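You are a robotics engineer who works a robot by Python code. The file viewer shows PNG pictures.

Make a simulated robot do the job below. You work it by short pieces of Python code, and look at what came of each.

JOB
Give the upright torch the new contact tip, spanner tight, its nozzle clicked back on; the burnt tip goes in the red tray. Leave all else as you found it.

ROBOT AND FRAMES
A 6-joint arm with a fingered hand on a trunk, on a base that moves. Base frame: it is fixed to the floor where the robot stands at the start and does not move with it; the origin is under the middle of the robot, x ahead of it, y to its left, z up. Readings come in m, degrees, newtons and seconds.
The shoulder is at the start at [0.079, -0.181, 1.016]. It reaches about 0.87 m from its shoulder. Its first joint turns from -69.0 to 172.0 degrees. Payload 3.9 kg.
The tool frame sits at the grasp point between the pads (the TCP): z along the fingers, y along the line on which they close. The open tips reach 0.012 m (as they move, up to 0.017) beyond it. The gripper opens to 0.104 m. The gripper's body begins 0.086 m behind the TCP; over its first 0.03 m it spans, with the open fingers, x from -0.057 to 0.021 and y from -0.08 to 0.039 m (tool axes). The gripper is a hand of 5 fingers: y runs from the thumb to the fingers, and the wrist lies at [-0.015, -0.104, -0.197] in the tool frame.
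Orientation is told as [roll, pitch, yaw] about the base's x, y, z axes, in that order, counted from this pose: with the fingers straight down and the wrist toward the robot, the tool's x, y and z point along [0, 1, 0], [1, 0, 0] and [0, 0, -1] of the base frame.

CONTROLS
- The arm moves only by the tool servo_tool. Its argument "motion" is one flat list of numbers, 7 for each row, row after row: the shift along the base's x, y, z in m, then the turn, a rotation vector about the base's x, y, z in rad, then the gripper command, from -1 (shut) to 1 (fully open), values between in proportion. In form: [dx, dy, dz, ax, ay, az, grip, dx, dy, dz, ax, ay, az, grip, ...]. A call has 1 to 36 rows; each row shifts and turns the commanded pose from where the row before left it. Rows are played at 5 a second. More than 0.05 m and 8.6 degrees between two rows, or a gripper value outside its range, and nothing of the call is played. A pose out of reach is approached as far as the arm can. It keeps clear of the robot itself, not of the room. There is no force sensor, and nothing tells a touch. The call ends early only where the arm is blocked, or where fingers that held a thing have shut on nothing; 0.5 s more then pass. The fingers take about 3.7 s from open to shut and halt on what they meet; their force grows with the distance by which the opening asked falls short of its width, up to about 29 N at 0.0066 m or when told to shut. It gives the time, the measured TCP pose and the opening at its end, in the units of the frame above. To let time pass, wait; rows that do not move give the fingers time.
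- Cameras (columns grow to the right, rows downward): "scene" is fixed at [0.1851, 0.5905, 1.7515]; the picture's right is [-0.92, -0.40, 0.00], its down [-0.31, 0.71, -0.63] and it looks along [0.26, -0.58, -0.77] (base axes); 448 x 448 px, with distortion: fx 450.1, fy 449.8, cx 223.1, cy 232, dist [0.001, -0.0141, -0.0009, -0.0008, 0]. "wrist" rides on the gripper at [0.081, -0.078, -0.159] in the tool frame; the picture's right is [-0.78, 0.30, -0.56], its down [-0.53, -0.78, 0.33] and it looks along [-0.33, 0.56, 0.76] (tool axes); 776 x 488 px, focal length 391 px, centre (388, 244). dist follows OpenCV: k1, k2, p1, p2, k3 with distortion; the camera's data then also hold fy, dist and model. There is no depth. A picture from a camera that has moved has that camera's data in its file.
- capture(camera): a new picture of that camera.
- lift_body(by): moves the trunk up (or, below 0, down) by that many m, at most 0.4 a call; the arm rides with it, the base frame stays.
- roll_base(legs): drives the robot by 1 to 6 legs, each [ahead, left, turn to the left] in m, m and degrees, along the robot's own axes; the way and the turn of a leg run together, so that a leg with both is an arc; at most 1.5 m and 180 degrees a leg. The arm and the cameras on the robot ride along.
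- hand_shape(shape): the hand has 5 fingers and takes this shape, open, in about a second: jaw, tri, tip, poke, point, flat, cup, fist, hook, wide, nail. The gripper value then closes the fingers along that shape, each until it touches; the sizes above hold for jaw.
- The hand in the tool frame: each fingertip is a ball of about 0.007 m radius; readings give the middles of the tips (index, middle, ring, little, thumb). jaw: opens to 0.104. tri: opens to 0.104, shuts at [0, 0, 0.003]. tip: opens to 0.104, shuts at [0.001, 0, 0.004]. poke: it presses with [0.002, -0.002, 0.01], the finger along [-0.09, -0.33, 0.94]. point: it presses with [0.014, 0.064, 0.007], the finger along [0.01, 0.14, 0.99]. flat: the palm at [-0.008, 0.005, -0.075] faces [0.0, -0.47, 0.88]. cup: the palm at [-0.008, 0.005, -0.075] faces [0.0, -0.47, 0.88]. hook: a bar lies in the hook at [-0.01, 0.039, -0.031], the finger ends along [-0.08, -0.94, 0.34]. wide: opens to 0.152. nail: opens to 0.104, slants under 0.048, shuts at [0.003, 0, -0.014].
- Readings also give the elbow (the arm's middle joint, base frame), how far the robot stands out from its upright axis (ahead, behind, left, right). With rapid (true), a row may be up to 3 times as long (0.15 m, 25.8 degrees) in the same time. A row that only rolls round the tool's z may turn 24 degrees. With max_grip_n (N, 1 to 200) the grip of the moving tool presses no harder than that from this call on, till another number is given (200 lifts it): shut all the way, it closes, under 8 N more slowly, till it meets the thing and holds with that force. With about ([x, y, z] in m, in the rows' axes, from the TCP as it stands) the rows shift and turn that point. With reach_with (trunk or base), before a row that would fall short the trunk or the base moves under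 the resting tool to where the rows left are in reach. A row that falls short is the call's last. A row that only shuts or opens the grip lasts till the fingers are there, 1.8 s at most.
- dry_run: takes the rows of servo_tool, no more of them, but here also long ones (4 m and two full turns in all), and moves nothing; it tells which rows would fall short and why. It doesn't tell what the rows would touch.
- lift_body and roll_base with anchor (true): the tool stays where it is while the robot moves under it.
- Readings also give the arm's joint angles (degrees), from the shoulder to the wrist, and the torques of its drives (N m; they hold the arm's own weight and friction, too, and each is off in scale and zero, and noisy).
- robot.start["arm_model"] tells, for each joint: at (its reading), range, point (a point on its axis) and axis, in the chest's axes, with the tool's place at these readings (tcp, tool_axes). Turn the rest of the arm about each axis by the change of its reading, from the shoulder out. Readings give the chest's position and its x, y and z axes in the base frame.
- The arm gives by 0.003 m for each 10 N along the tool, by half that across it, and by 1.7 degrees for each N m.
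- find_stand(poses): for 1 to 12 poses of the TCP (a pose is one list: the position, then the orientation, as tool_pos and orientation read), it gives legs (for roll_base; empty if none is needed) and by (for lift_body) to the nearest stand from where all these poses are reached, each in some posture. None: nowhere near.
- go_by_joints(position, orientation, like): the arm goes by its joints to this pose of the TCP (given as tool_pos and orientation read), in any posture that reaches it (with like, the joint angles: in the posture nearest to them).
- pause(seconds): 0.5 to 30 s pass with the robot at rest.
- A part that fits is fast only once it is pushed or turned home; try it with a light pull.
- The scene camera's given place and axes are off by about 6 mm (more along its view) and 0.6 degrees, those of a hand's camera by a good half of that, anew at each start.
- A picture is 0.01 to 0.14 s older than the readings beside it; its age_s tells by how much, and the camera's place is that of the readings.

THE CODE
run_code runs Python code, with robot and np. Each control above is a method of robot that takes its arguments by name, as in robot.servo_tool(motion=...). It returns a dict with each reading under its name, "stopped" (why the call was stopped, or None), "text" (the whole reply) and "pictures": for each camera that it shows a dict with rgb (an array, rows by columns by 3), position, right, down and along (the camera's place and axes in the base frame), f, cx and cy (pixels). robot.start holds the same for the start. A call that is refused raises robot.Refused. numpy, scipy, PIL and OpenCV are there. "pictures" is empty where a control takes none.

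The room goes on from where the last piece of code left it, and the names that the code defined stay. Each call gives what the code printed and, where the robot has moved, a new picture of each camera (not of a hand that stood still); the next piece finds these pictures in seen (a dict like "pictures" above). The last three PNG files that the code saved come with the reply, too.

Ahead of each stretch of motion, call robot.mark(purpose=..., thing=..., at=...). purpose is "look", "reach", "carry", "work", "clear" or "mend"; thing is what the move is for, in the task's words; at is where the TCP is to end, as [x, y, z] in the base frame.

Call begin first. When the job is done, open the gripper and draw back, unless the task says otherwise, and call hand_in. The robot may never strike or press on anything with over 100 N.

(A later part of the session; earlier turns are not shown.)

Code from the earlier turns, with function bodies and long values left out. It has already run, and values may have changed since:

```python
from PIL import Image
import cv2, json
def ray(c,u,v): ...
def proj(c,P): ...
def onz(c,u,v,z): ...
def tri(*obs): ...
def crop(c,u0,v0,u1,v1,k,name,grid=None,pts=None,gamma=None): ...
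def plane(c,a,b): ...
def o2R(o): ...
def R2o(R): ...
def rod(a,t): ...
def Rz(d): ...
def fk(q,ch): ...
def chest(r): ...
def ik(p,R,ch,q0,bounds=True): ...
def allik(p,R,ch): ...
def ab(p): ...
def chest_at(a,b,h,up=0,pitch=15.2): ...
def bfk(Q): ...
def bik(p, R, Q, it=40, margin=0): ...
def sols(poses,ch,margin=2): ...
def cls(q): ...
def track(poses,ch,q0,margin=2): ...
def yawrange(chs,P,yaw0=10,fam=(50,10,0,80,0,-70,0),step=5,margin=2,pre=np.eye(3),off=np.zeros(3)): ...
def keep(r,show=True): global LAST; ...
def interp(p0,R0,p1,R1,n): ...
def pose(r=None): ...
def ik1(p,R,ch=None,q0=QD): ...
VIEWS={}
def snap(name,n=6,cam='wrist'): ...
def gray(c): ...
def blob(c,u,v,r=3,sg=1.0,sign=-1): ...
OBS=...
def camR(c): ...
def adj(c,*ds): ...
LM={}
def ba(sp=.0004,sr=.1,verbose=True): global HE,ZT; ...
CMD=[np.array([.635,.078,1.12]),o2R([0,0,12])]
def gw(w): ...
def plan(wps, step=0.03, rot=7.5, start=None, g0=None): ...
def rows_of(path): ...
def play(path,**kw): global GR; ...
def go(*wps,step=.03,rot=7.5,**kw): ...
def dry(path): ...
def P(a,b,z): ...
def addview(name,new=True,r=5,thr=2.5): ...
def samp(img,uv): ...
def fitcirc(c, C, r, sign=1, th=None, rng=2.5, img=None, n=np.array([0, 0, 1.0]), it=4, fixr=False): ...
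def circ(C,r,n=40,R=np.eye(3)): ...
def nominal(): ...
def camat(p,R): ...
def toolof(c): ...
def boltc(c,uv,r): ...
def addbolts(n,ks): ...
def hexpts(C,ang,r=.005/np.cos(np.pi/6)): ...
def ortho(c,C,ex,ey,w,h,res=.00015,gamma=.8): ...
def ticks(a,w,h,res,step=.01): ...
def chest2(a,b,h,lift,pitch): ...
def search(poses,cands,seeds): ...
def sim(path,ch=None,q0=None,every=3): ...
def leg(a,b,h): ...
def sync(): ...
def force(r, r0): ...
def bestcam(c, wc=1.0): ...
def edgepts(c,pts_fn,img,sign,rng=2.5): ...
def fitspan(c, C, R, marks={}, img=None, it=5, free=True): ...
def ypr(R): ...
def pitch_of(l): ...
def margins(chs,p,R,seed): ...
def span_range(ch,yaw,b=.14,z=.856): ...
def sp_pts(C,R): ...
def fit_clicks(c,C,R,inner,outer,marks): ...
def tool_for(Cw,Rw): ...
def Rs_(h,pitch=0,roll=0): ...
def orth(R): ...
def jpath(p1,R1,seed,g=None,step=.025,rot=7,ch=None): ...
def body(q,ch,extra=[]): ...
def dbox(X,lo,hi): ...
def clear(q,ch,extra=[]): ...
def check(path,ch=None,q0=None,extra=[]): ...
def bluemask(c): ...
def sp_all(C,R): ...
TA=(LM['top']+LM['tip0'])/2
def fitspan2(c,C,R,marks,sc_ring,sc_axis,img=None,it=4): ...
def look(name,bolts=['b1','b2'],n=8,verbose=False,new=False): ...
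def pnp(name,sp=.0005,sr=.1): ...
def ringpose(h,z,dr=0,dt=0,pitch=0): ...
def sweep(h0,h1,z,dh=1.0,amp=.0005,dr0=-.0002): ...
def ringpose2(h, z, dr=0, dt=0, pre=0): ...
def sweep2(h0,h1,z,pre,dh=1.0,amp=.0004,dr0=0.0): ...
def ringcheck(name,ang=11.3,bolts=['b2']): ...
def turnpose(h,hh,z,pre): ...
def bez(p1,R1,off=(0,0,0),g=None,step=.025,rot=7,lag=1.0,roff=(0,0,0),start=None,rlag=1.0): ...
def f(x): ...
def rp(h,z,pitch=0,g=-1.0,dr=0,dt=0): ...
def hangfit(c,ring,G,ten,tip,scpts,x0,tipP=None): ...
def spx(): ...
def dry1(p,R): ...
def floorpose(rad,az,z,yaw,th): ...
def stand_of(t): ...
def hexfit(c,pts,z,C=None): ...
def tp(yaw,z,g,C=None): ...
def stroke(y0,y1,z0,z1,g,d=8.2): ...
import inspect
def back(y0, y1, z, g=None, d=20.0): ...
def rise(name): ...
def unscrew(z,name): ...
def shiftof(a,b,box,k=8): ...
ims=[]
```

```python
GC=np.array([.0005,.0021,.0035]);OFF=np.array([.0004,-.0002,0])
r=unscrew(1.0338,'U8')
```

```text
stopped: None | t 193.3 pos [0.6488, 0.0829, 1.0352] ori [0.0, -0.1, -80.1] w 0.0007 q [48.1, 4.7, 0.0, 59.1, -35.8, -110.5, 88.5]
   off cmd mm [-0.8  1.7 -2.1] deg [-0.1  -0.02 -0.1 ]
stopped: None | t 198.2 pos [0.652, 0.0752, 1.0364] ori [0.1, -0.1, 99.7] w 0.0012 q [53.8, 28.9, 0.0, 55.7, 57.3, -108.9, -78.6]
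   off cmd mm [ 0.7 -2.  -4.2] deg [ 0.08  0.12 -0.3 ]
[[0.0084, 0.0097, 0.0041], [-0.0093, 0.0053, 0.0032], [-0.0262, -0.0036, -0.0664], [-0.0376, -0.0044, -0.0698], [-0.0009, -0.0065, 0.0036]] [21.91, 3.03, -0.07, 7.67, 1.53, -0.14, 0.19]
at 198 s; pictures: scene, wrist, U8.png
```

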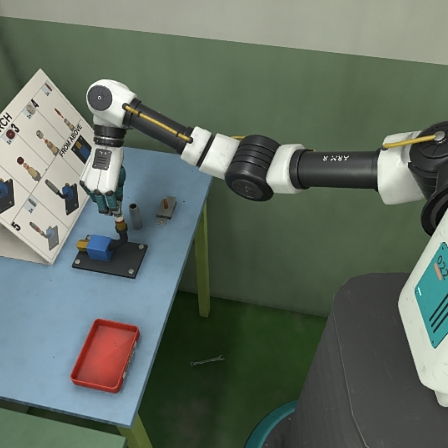

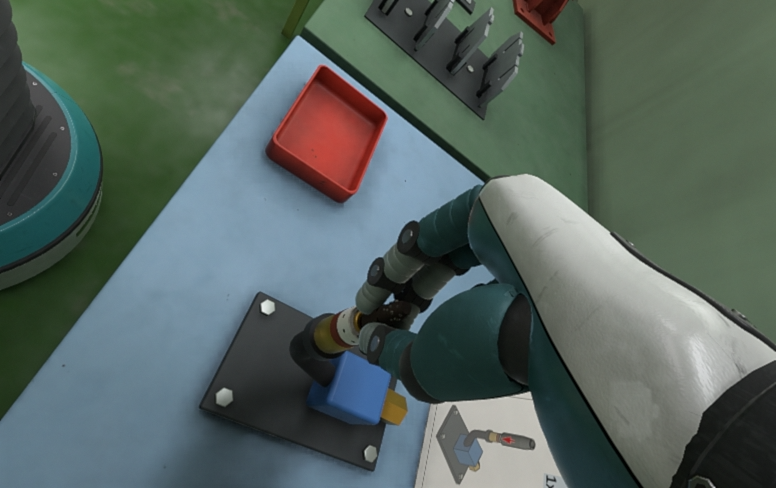

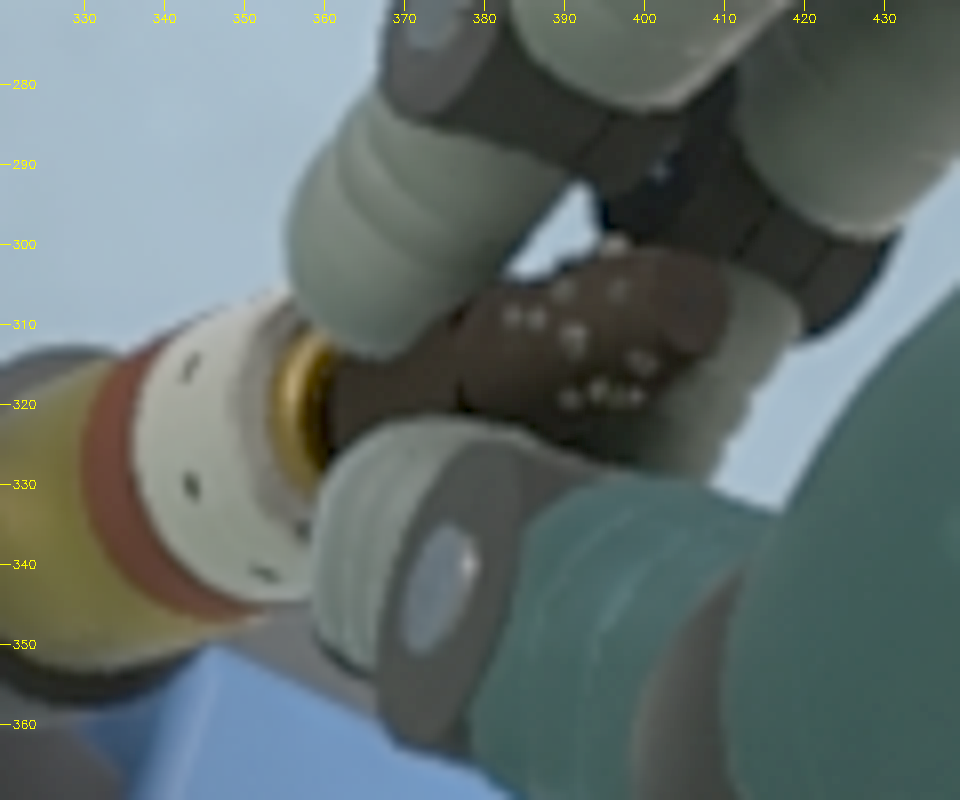

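```python
GC=np.array([.0005,.0025,.0035])
def strip(names):
    ims=[]
    for n in names:
        d,q=shiftof('U1',n,(328,314,352,345))
        M=cv2.getRotationMatrix2D((370+d[0],322+d[1]),-19.9,10);M[:,2]+=np.array([400,110])-np.array([370+d[0],322+d[1]])
        a=cv2.warpAffine(VIEWS[n]['flt'].astype(np.float32),M,(950,220),flags=cv2.INTER_CUBIC)
        a=(255*(np.clip(a,0,255)/255)**.5).astype(np.uint8)
        for x in range(0,950,50): cv2.line(a,(x,0),(x,12),(255,255,0),1)
        ims.append(a)
    Image.fromarray(np.vstack(ims)).save('a.png')
r=unscrew(1.0341,'U9');strip(['U6','U7','U8','U9'])
```

```text
stopped: None | t 204.0 pos [0.6473, 0.0825, 1.0356] ori [0.0, 0.1, -80.3] w 0.0033 q [48.1, 4.8, 0.0, 59.2, -35.7, -110.5, 88.6]
   off cmd mm [-2.2  0.9 -2. ] deg [ 0.1   0.02 -0.3 ]
stopped: None | t 209.0 pos [0.6523, 0.0757, 1.0375] ori [0.3, -0.3, 99.7] w 0.0001 q [54.2, 28.9, 0.0, 55.0, 57.2, -108.9, -78.9]
   off cmd mm [ 0.9 -1.1 -3.4] deg [ 0.24  0.35 -0.3 ]
[[0.0084, 0.0124, 0.0033], [-0.0088, -0.0001, 0.0024], [-0.0251, -0.0037, -0.0649], [-0.0367, -0.0056, -0.0712], [0.0003, -0.0068, 0.0028]] [20.81, 2.3, -0.03, 7.17, 1.51, -0.03, 0.13]
at 209 s; pictures: scene, wrist, U9.png, a.png
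```

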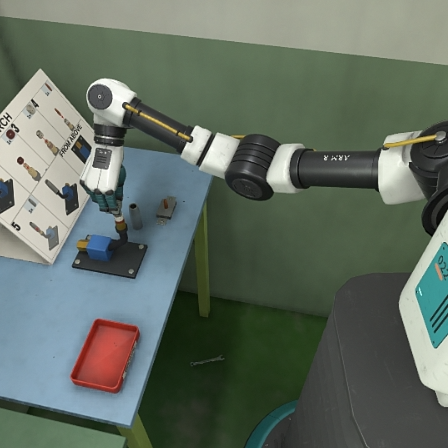

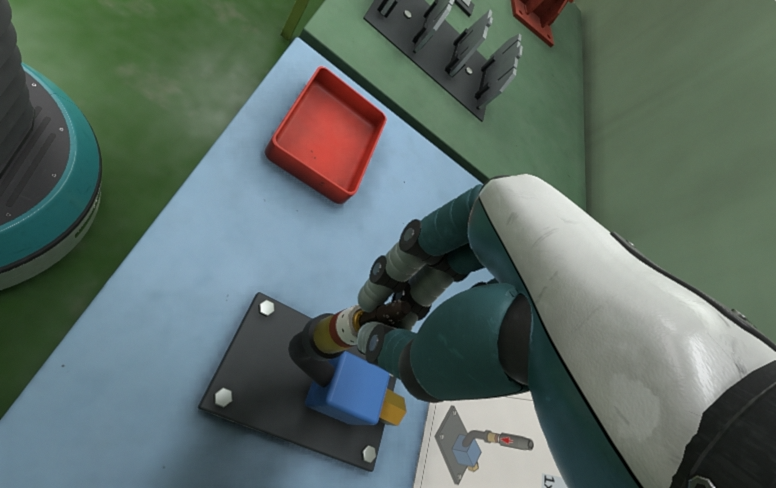

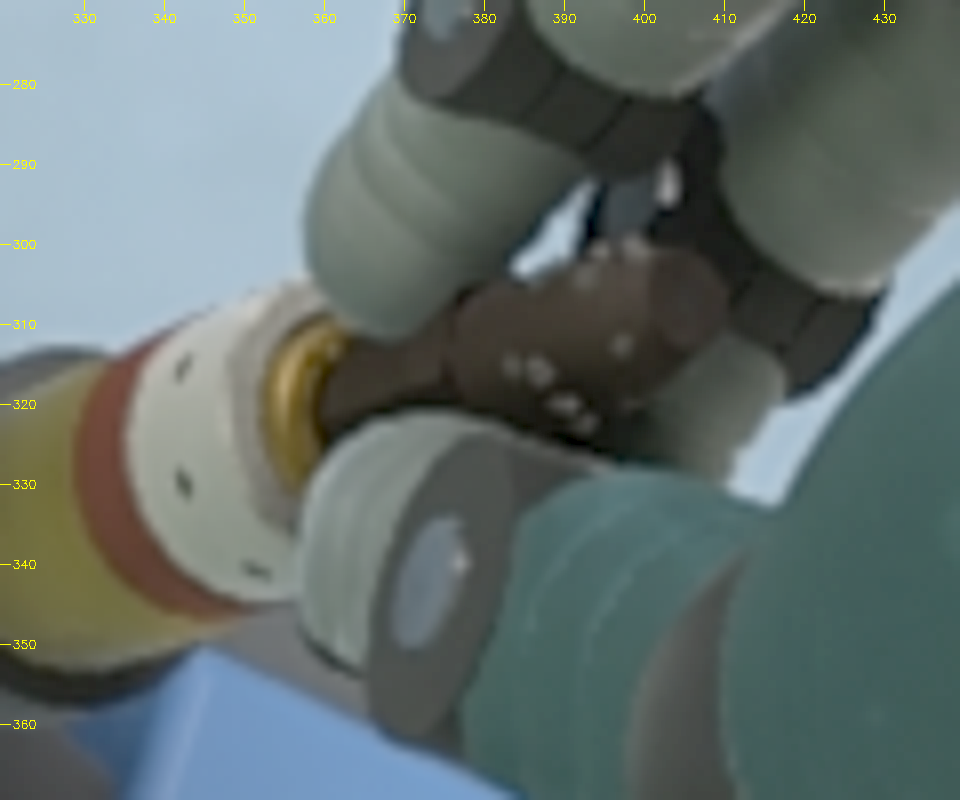

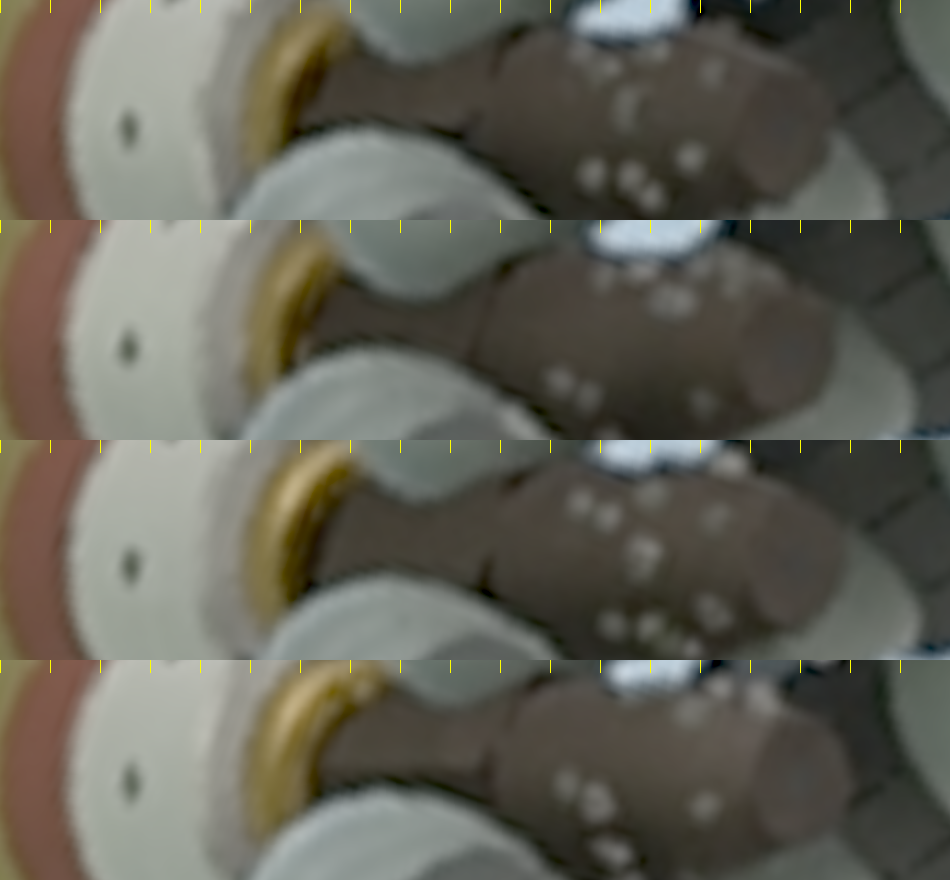

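```python
GC=np.array([-.0002,.0025,.0035]);OFF=np.array([0.,-.0002,0])
r=unscrew(1.0344,'U10');strip(['U7','U8','U9','U10'])
```

```text
stopped: None | t 214.9 pos [0.6485, 0.0815, 1.0365] ori [-0.2, -0.1, -80.1] w 0.0031 q [48.3, 4.7, 0.0, 58.7, -36.0, -110.4, 88.5]
   off cmd mm [-1.3 -0.2 -1.4] deg [-0.13  0.18 -0.1 ]
stopped: None | t 219.8 pos [0.6522, 0.0753, 1.0381] ori [0.0, 0.0, 99.8] w 0.0 q [53.6, 29.0, 0.0, 56.3, 57.5, -109.1, -78.4]
   off cmd mm [ 1.9 -1.4 -3.1] deg [ 0.   0.  -0.2]
[[0.0082, 0.0093, 0.0041], [-0.0091, 0.0012, 0.0029], [-0.0251, -0.004, -0.0651], [-0.0368, -0.0056, -0.0703], [0.0001, -0.0089, 0.0029]] [19.49, 3.78, -0.09, 6.62, 1.07, -0.62, 0.2]
at 220 s; pictures: scene, wrist, U10.png, a.png
```

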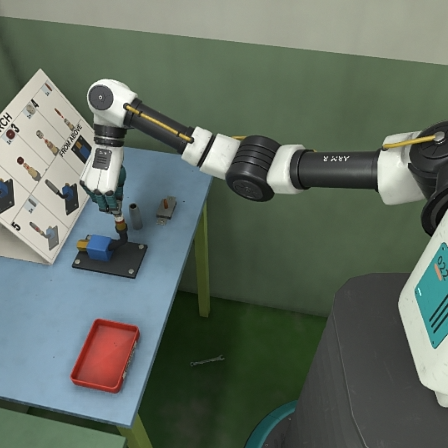

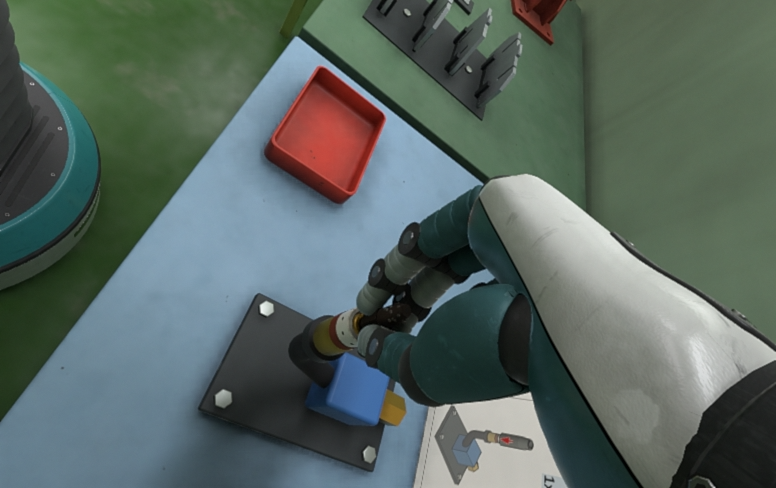

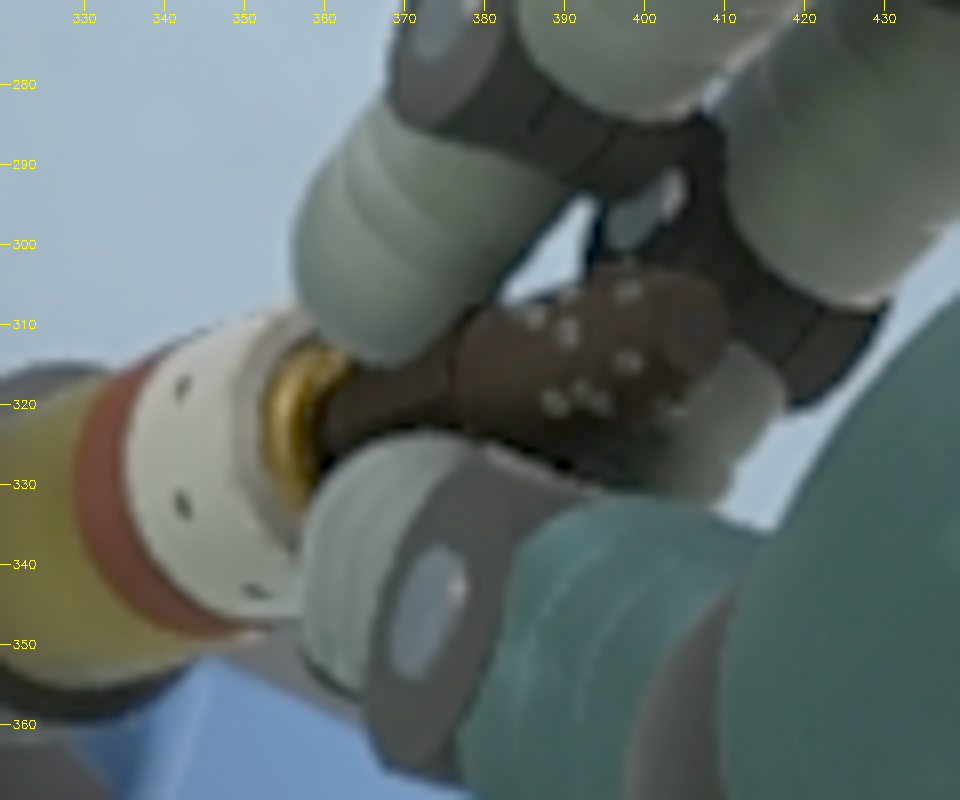

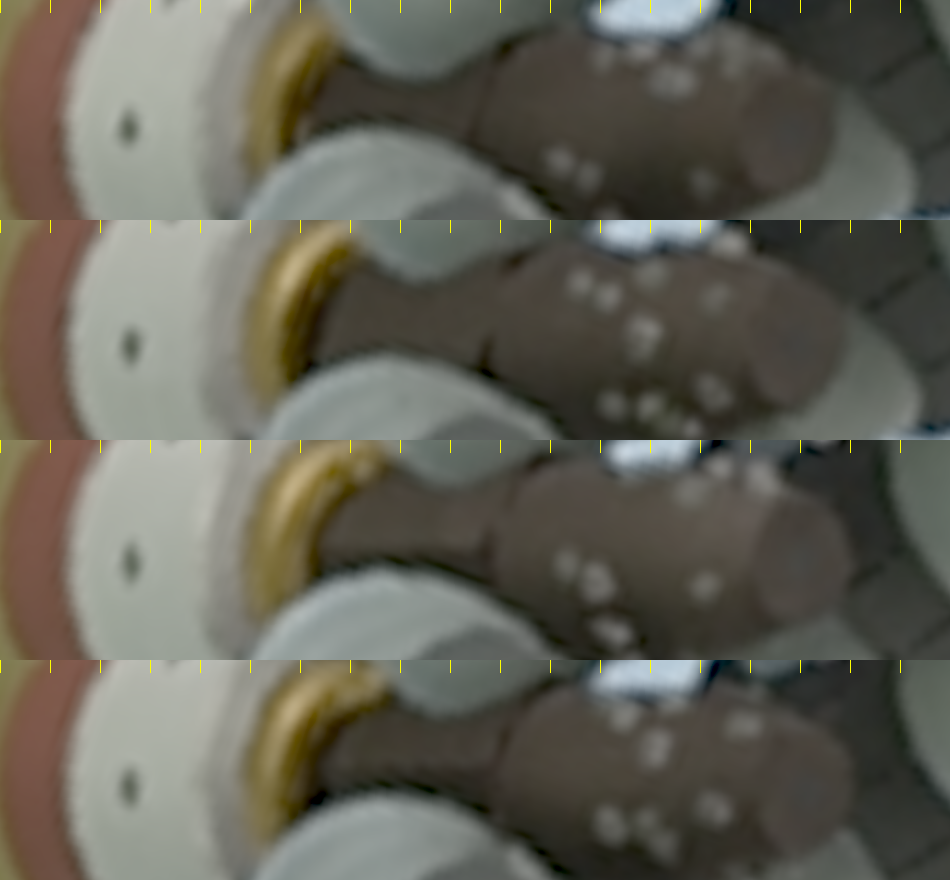

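```python
r=unscrew(1.0346,'U11');strip(['U8','U9','U10','U11'])
```

```text
stopped: None | t 225.1 pos [0.6494, 0.0827, 1.0362] ori [0.1, 0.1, -80.2] w 0.0033 q [48.2, 4.8, 0.0, 59.1, -35.7, -110.5, 88.7]
   off cmd mm [-0.4  1.  -1.9] deg [ 0.12 -0.08 -0.2 ]
stopped: None | t 229.9 pos [0.6514, 0.077, 1.0388] ori [0.1, -0.2, 99.6] w 0.0001 q [53.5, 29.0, 0.0, 56.4, 57.5, -109.0, -78.2]
   off cmd mm [ 1.1  0.3 -2.6] deg [ 0.18  0.13 -0.4 ]
[[0.0094, 0.0077, 0.0044], [-0.0091, 0.0041, 0.0038], [-0.0249, -0.0041, -0.0649], [-0.037, -0.0052, -0.0696], [0.0007, -0.009, 0.0031]] [19.38, 4.23, -0.09, 6.48, 0.93, -0.73, 0.23]
at 230 s; pictures: scene, wrist, U11.png, a.png
```

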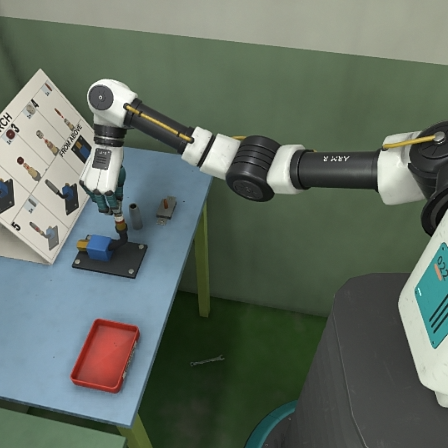

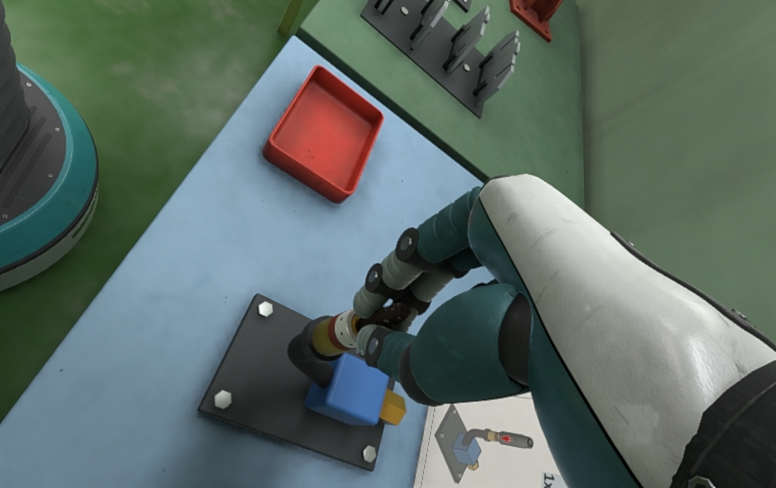

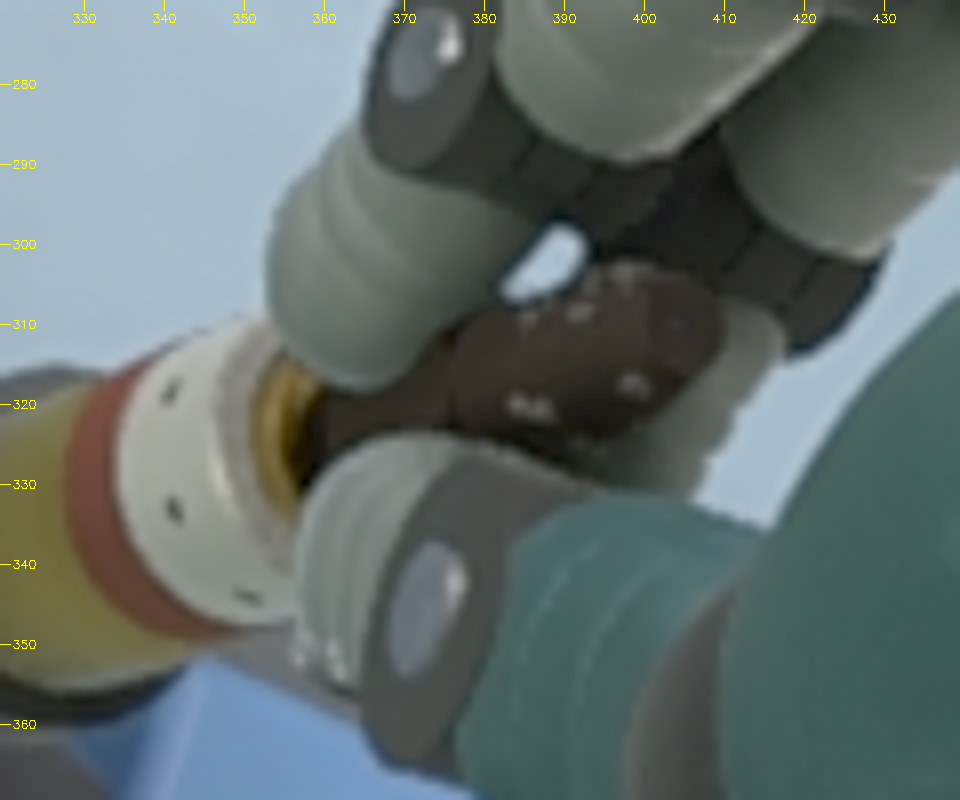

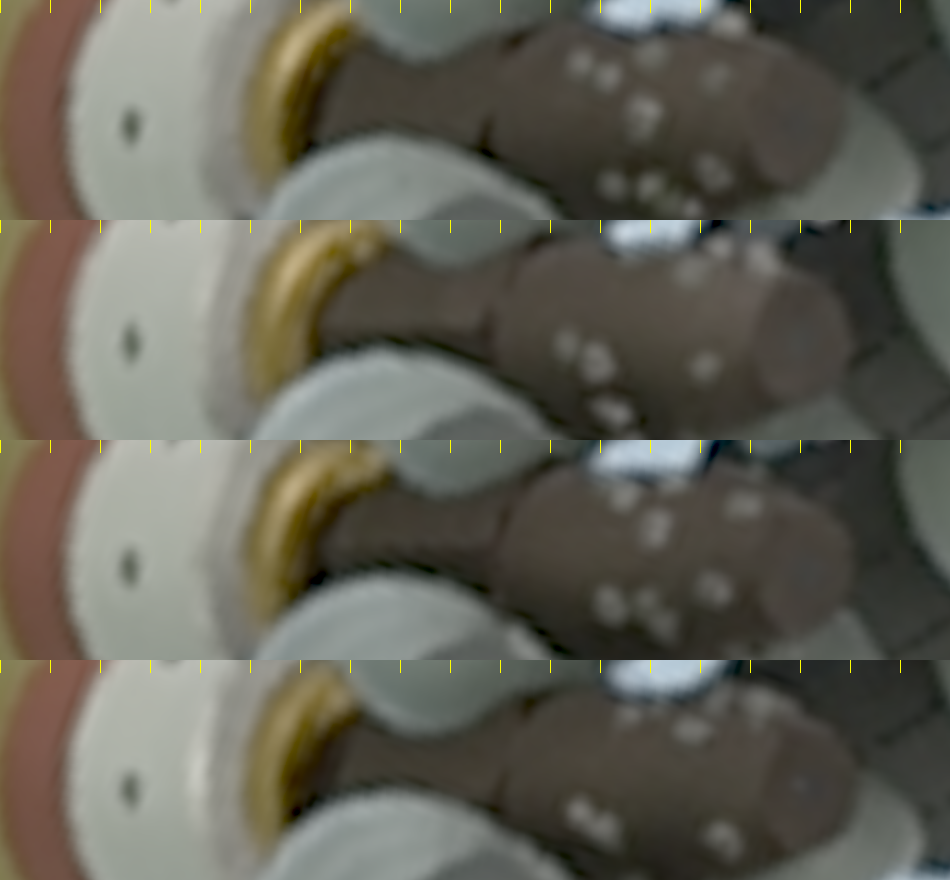

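```python
r=unscrew(1.035,'U12');strip(['U9','U10','U11','U12'])
```

```text
stopped: None | t 235.6 pos [0.6483, 0.0824, 1.0368] ori [0.1, 0.0, -80.1] w 0.0048 q [48.3, 4.7, 0.0, 58.9, -35.9, -110.4, 88.6]
   off cmd mm [-1.5  0.7 -1.7] deg [ 0.02 -0.1  -0.1 ]
stopped: None | t 240.3 pos [0.6514, 0.0773, 1.037] ori [-0.1, 0.0, 99.5] w 0.0011 q [53.5, 29.0, 0.0, 56.2, 57.5, -108.9, -78.3]
   off cmd mm [ 1.1  0.6 -4.8] deg [ 0.02 -0.1  -0.5 ]
[[0.009, 0.008, 0.0039], [-0.0092, 0.0052, 0.0042], [-0.0251, -0.0038, -0.0664], [-0.0367, -0.0056, -0.0705], [0.0002, -0.0082, 0.0026]] [20.09, 3.68, -0.06, 6.88, 1.07, -0.04, 0.13]
at 240 s; pictures: scene, wrist, U12.png, a.png
```

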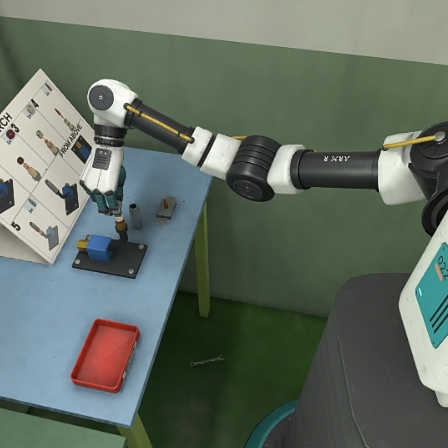

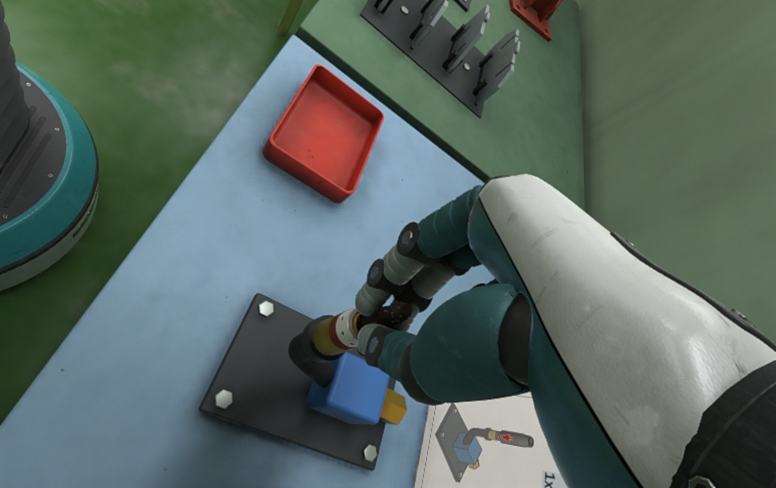

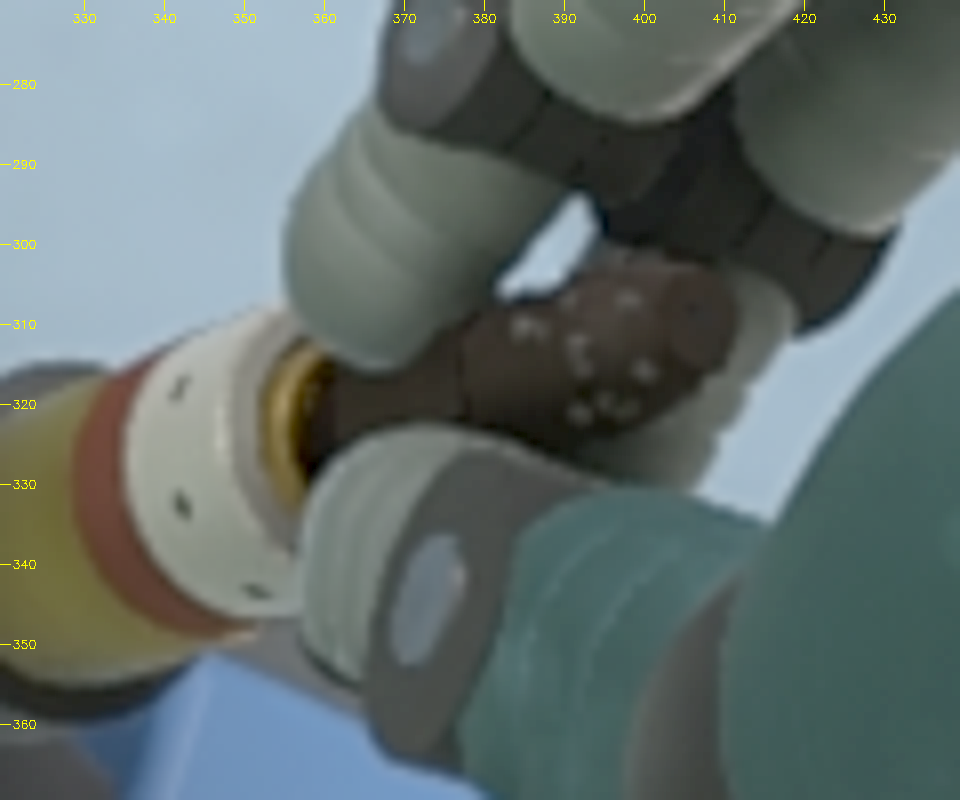

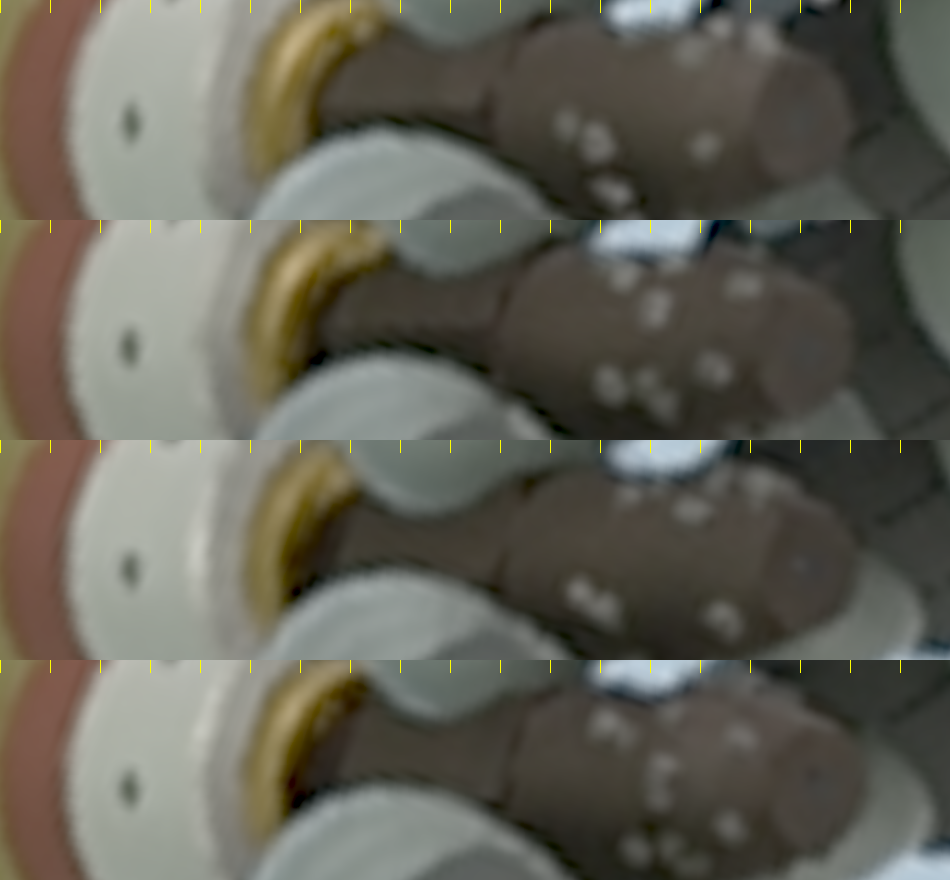

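```python
r=unscrew(1.0354,'U13');strip(['U10','U11','U12','U13'])
```

```text
stopped: None | t 245.8 pos [0.6492, 0.0817, 1.0362] ori [0.1, 0.3, -80.4] w 0.0027 q [48.3, 4.8, 0.0, 59.0, -35.5, -110.5, 88.8]
   off cmd mm [-0.6  0.  -2.7] deg [ 0.31 -0.05 -0.4 ]
stopped: None | t 251.3 pos [0.6495, 0.0781, 1.0389] ori [0.3, 0.0, 99.4] w 0.0001 q [53.8, 29.0, 0.0, 55.8, 57.5, -109.1, -78.2]
   off cmd mm [-0.8  1.4 -3.3] deg [-0.05  0.3  -0.6 ]
[[0.01, 0.009, 0.0033], [-0.0096, 0.0053, 0.0041], [-0.0251, -0.0056, -0.0665], [-0.0374, -0.0058, -0.0703], [0.0, -0.007, 0.0024]] [17.85, 6.49, -0.11, 6.28, 0.16, 0.2, 0.02]
at 251 s; pictures: scene, wrist, U13.png, a.png
```

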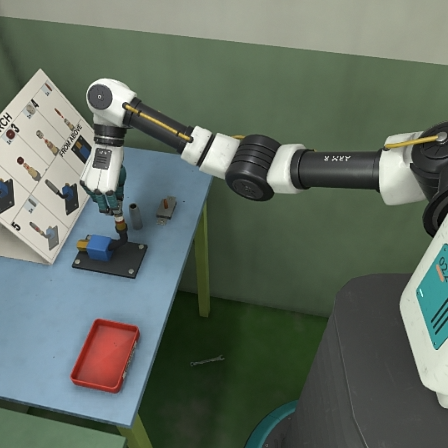

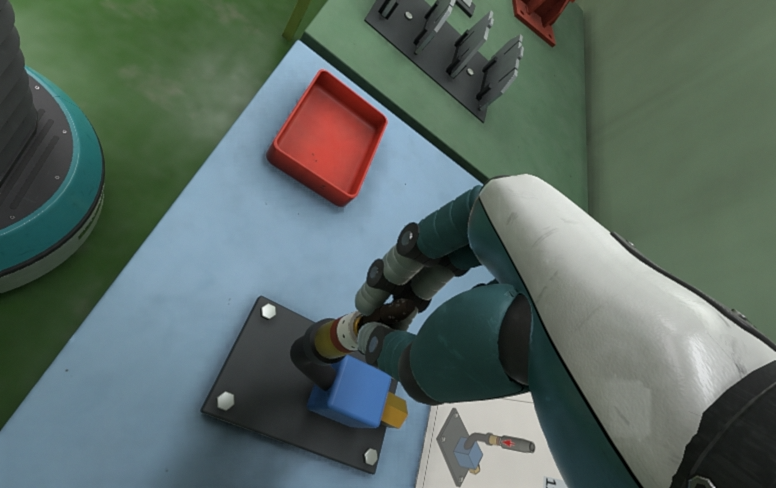

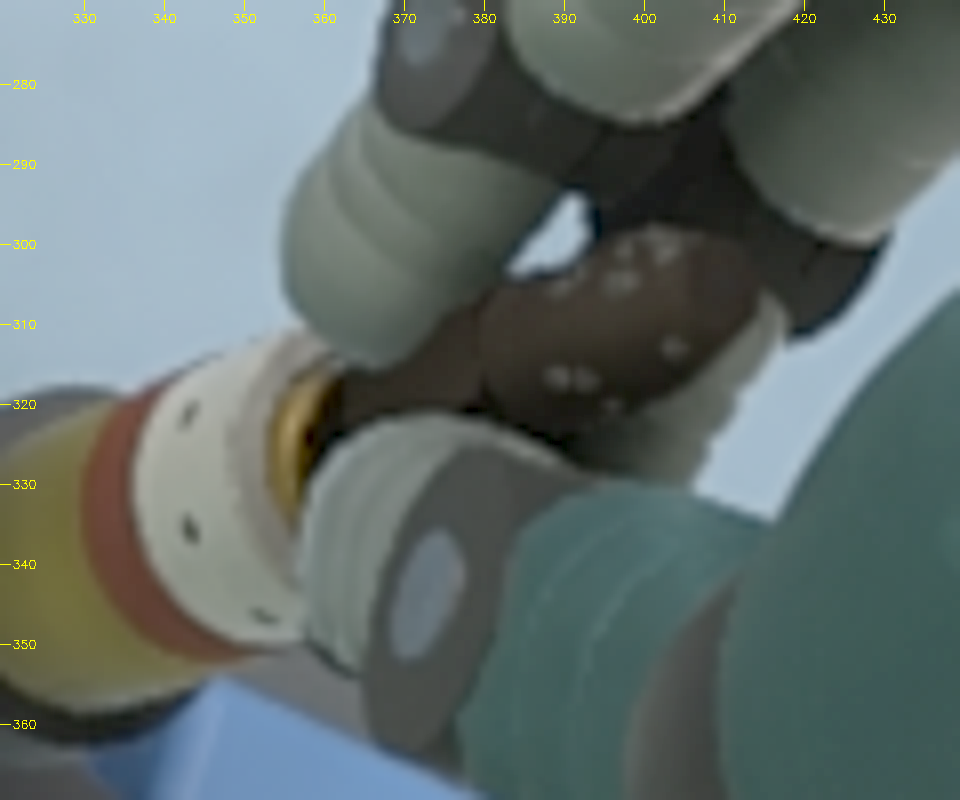

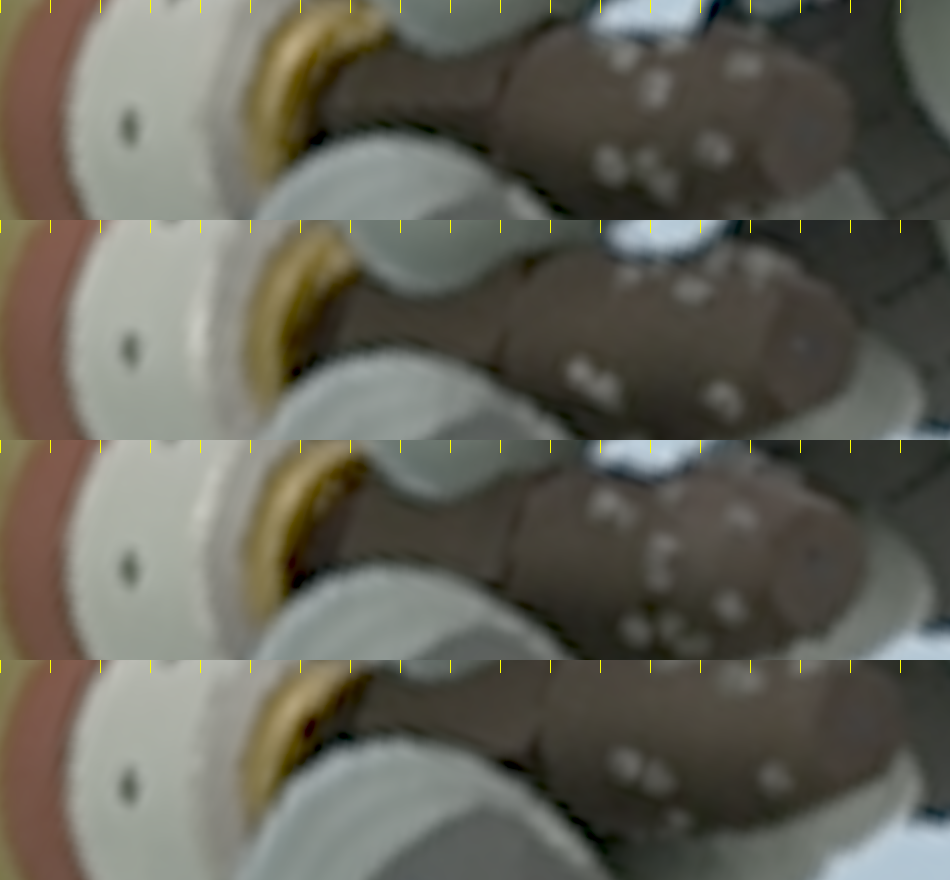

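```python
TRAY=P(.628,.205,.885)
robot.mark(purpose='carry',thing='burnt contact tip',at=[float(x) for x in TRAY])
r=go((CMD[0]+[0,0,.022],None,-1.,.0055))
print(r['fingertips'])
snap('U14',8);crop(VIEWS['U14'],300,270,440,380,7,'a.png',grid=10,gamma=.6)
```

```text
stopped: None | t 252.4 pos [0.6506, 0.0776, 1.0602] ori [0.2, 0.0, 99.4] w 0.0001 q [55.3, 29.3, 0.0, 57.2, 58.1, -111.2, -76.2]
   off cmd mm [ 0.3  0.9 -4. ] deg [-0.03  0.2  -0.6 ]
[[0.01, 0.009, 0.0033], [-0.0096, 0.0053, 0.0041], [-0.0251, -0.0056, -0.0665], [-0.0374, -0.0058, -0.0703], [0.0, -0.007, 0.0024]]
at 252 s; pictures: scene, wrist, a.png
```

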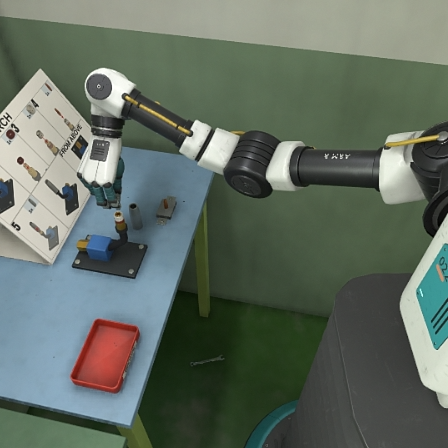

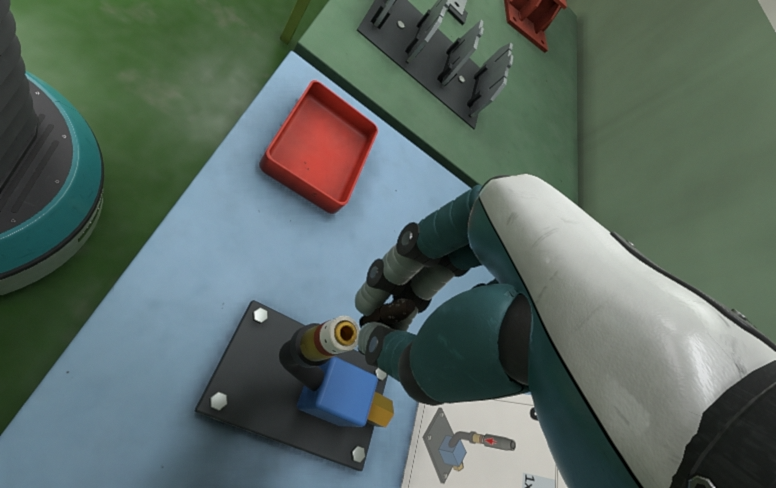

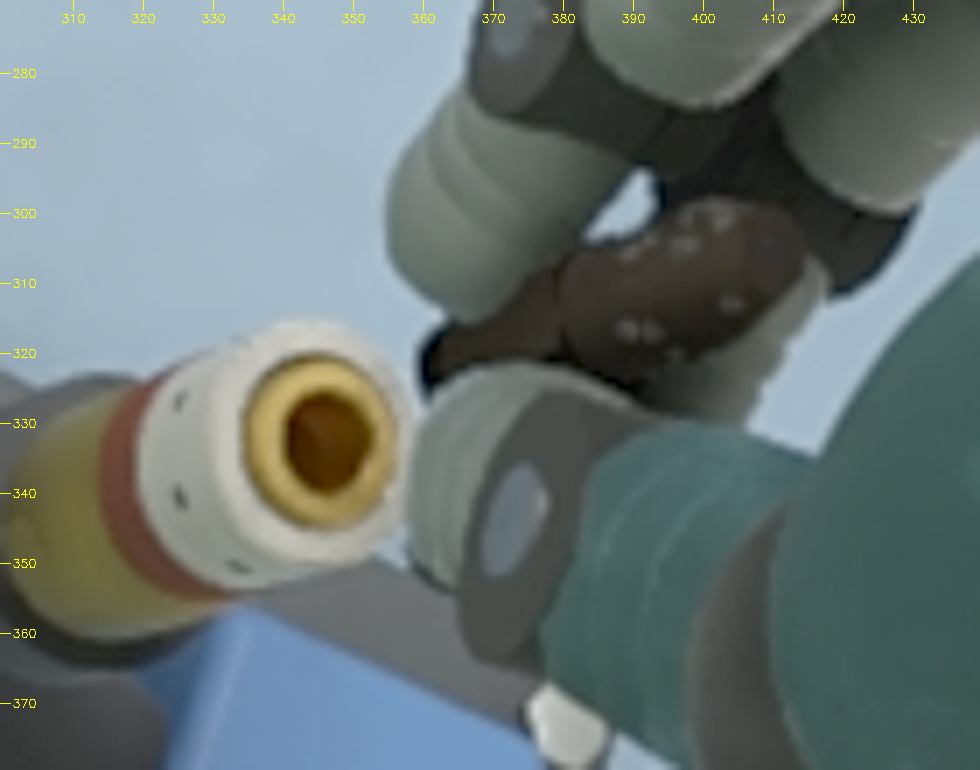

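```python
addview('U14');addbolts('U14',['b1','b2','b4']);c14,tp14,tR14=pnp('U14')
print(tp14,R2o(tR14))
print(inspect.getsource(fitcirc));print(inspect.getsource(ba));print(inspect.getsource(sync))
print(type(OBS), list(OBS.items())[:1] if isinstance(OBS,dict) else OBS[:2])
crop(c14,325,305,385,355,16,'a.png',grid=5,gamma=.6)
```

```text
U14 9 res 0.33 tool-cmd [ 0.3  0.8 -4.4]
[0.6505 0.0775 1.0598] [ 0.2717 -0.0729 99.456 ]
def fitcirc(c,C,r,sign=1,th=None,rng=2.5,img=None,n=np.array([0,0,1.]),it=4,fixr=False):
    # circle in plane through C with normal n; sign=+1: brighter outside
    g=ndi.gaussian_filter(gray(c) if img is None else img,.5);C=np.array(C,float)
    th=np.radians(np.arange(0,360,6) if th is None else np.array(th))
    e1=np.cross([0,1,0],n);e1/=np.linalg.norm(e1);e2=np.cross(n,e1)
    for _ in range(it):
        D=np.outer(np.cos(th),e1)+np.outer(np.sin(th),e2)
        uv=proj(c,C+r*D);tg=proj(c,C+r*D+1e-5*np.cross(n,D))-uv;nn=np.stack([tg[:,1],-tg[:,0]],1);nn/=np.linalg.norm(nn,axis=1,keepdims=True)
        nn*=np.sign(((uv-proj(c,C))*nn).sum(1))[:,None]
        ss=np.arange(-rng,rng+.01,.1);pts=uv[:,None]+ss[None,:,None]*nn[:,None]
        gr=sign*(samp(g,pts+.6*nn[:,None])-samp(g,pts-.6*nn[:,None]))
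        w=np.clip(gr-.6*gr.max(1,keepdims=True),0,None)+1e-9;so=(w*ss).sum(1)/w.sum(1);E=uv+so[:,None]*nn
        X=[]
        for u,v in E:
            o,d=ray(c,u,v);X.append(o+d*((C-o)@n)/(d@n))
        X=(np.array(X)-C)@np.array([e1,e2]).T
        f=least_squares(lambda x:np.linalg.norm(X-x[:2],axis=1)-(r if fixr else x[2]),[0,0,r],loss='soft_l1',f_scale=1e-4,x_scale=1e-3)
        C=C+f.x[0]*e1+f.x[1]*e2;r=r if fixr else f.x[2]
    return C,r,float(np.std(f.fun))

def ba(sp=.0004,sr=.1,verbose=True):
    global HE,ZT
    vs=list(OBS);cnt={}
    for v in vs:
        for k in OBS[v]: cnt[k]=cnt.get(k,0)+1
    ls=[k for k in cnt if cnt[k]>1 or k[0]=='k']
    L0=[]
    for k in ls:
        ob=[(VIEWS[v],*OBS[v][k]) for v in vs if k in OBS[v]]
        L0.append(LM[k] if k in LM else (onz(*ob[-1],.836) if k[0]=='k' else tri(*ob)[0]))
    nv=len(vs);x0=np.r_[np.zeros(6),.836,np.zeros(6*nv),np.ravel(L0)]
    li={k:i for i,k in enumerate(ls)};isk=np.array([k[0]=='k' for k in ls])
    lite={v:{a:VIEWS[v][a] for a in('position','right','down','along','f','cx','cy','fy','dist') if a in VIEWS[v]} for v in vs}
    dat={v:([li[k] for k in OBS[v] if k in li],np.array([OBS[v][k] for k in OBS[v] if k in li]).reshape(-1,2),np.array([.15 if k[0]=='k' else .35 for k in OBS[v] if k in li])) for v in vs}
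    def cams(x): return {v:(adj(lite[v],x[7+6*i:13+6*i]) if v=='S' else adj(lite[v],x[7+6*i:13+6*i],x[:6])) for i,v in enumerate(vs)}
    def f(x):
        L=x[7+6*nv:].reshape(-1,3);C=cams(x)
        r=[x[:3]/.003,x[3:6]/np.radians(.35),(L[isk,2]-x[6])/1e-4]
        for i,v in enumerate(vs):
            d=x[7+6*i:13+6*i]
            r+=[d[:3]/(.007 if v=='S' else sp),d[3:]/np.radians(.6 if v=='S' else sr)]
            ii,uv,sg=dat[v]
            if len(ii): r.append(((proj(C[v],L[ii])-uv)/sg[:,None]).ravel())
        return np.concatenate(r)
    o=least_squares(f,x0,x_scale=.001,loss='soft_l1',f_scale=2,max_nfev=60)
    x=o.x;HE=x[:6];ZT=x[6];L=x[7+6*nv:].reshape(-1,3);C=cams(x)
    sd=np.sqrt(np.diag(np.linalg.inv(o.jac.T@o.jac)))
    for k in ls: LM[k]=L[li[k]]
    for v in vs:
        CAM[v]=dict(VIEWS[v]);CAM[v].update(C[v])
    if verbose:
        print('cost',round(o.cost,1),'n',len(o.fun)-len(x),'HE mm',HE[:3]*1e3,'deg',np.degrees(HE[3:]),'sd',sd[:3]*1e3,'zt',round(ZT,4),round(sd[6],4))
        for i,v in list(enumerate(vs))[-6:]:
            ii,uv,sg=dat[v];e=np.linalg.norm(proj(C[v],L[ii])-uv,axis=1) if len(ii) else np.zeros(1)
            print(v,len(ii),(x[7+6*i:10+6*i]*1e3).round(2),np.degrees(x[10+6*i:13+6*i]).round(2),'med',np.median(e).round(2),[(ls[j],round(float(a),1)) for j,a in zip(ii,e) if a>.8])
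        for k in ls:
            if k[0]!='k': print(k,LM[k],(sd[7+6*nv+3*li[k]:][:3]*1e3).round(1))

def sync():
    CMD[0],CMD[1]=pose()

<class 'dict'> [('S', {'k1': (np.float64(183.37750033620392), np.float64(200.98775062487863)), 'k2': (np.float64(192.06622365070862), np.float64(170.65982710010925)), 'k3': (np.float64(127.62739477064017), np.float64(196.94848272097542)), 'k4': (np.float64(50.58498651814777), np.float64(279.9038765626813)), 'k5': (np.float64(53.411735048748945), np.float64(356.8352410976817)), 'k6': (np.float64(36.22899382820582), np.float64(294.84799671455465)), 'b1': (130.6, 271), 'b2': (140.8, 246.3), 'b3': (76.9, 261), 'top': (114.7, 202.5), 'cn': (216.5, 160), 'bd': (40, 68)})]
at 252 s; pictures: a.png
```

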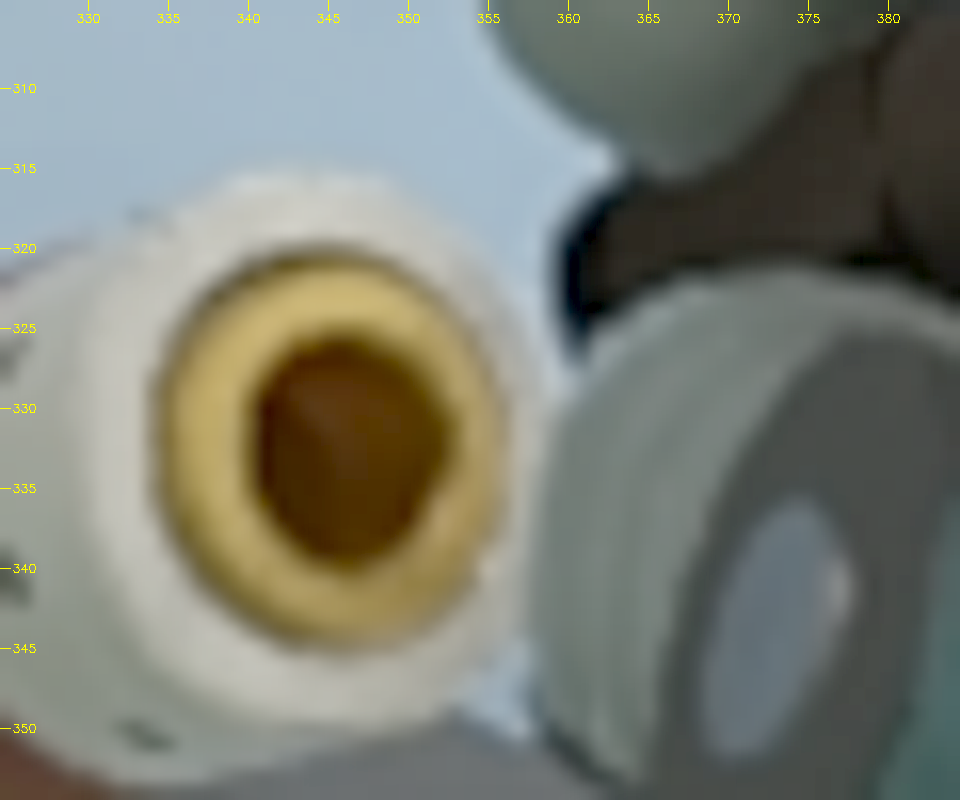

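```python
print(fitcirc(c14,[*TA[:2],1.0219],.0039,1))
print(fitcirc(c14,[*TA[:2],1.021],.0068,1,img=c14['flt'][:,:,2]))
OBS['U2']['new']=(385.0,206.0)
for v in OBS:
    if 'new' in OBS[v]: print(v,OBS[v]['new'])
TA0=TA.copy();LM0={k:v.copy() for k,v in LM.items()};HE0=HE.copy()
import time;t=time.time();ba();print(time.time()-t)
```

```text
(array([0.6507, 0.0794, 1.0219]), np.float64(0.004184025174018581), 0.00017769407485740442)
(array([0.6504, 0.0795, 1.021 ]), np.float64(0.007206548161450591), 0.0001271547539815492)
W1 (283.2, 217)
W2 (393.2, 466.5)
W37 (625.5, 3.1)
W38 (365.9, 247.8)
U2 (385.0, 206.0)
cost 752.3 n 751 HE mm [ 0.5834 -2.8778  3.6576] deg [0.0281 0.2186 0.3134] sd [0.1802 0.1598 0.2506] zt 0.8499 0.0003
W50 8 [ 0.76  0.05 -0.39] [ 0.03  0.06 -0.1 ] med 0.15 []
W51 6 [ 0.14 -0.02 -0.67] [-0.03 -0.02  0.01] med 0.12 [('b2', 0.9)]
W52 10 [-0.35  0.1   0.07] [-0.13  0.07  0.39] med 0.11 [('k16', 3.9)]
U1 10 [-0.39  0.12  0.08] [-0.13  0.08  0.39] med 0.1 [('k16', 3.9)]
U2 12 [ 0.86 -1.1  -0.03] [ 0.13  0.04 -0.11] med 0.21 []
U14 9 [-0.24  0.22  0.7 ] [-0.2  -0.02  0.04] med 0.07 []
b1 [0.6261 0.1135 0.8642] [0.2 0.2 0.3]
b2 [0.6413 0.039  0.8641] [0.2 0.2 0.3]
b3 [0.7592 0.1409 0.8643] [0.4 0.2 0.9]
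top [0.6508 0.0798 1.0569] [0.4 0.2 0.6]
cn [ 0.6079 -0.3475  0.8482] [1.3 0.7 1.4]
bd [ 1.048  -0.2115  1.1165] [1.5 1.1 0.8]
b4 [0.7749 0.0661 0.8639] [0.3 0.2 0.5]
new [ 0.6485 -0.1051  0.8924] [0.3 0.3 0.5]
s_ring [0.9893 0.3215 0.8575] [0.4 0.4 0.6]
s_ten [0.8937 0.2965 0.8544] [0.3 0.3 0.5]
tip0 [0.6513 0.0797 1.0527] [0.2 0.2 0.4]
h1 [0.6411 0.0781 1.0144] [0.3 0.3 0.6]
17.8311824798584
at 252 s; pictures: none, as the robot has not moved
```

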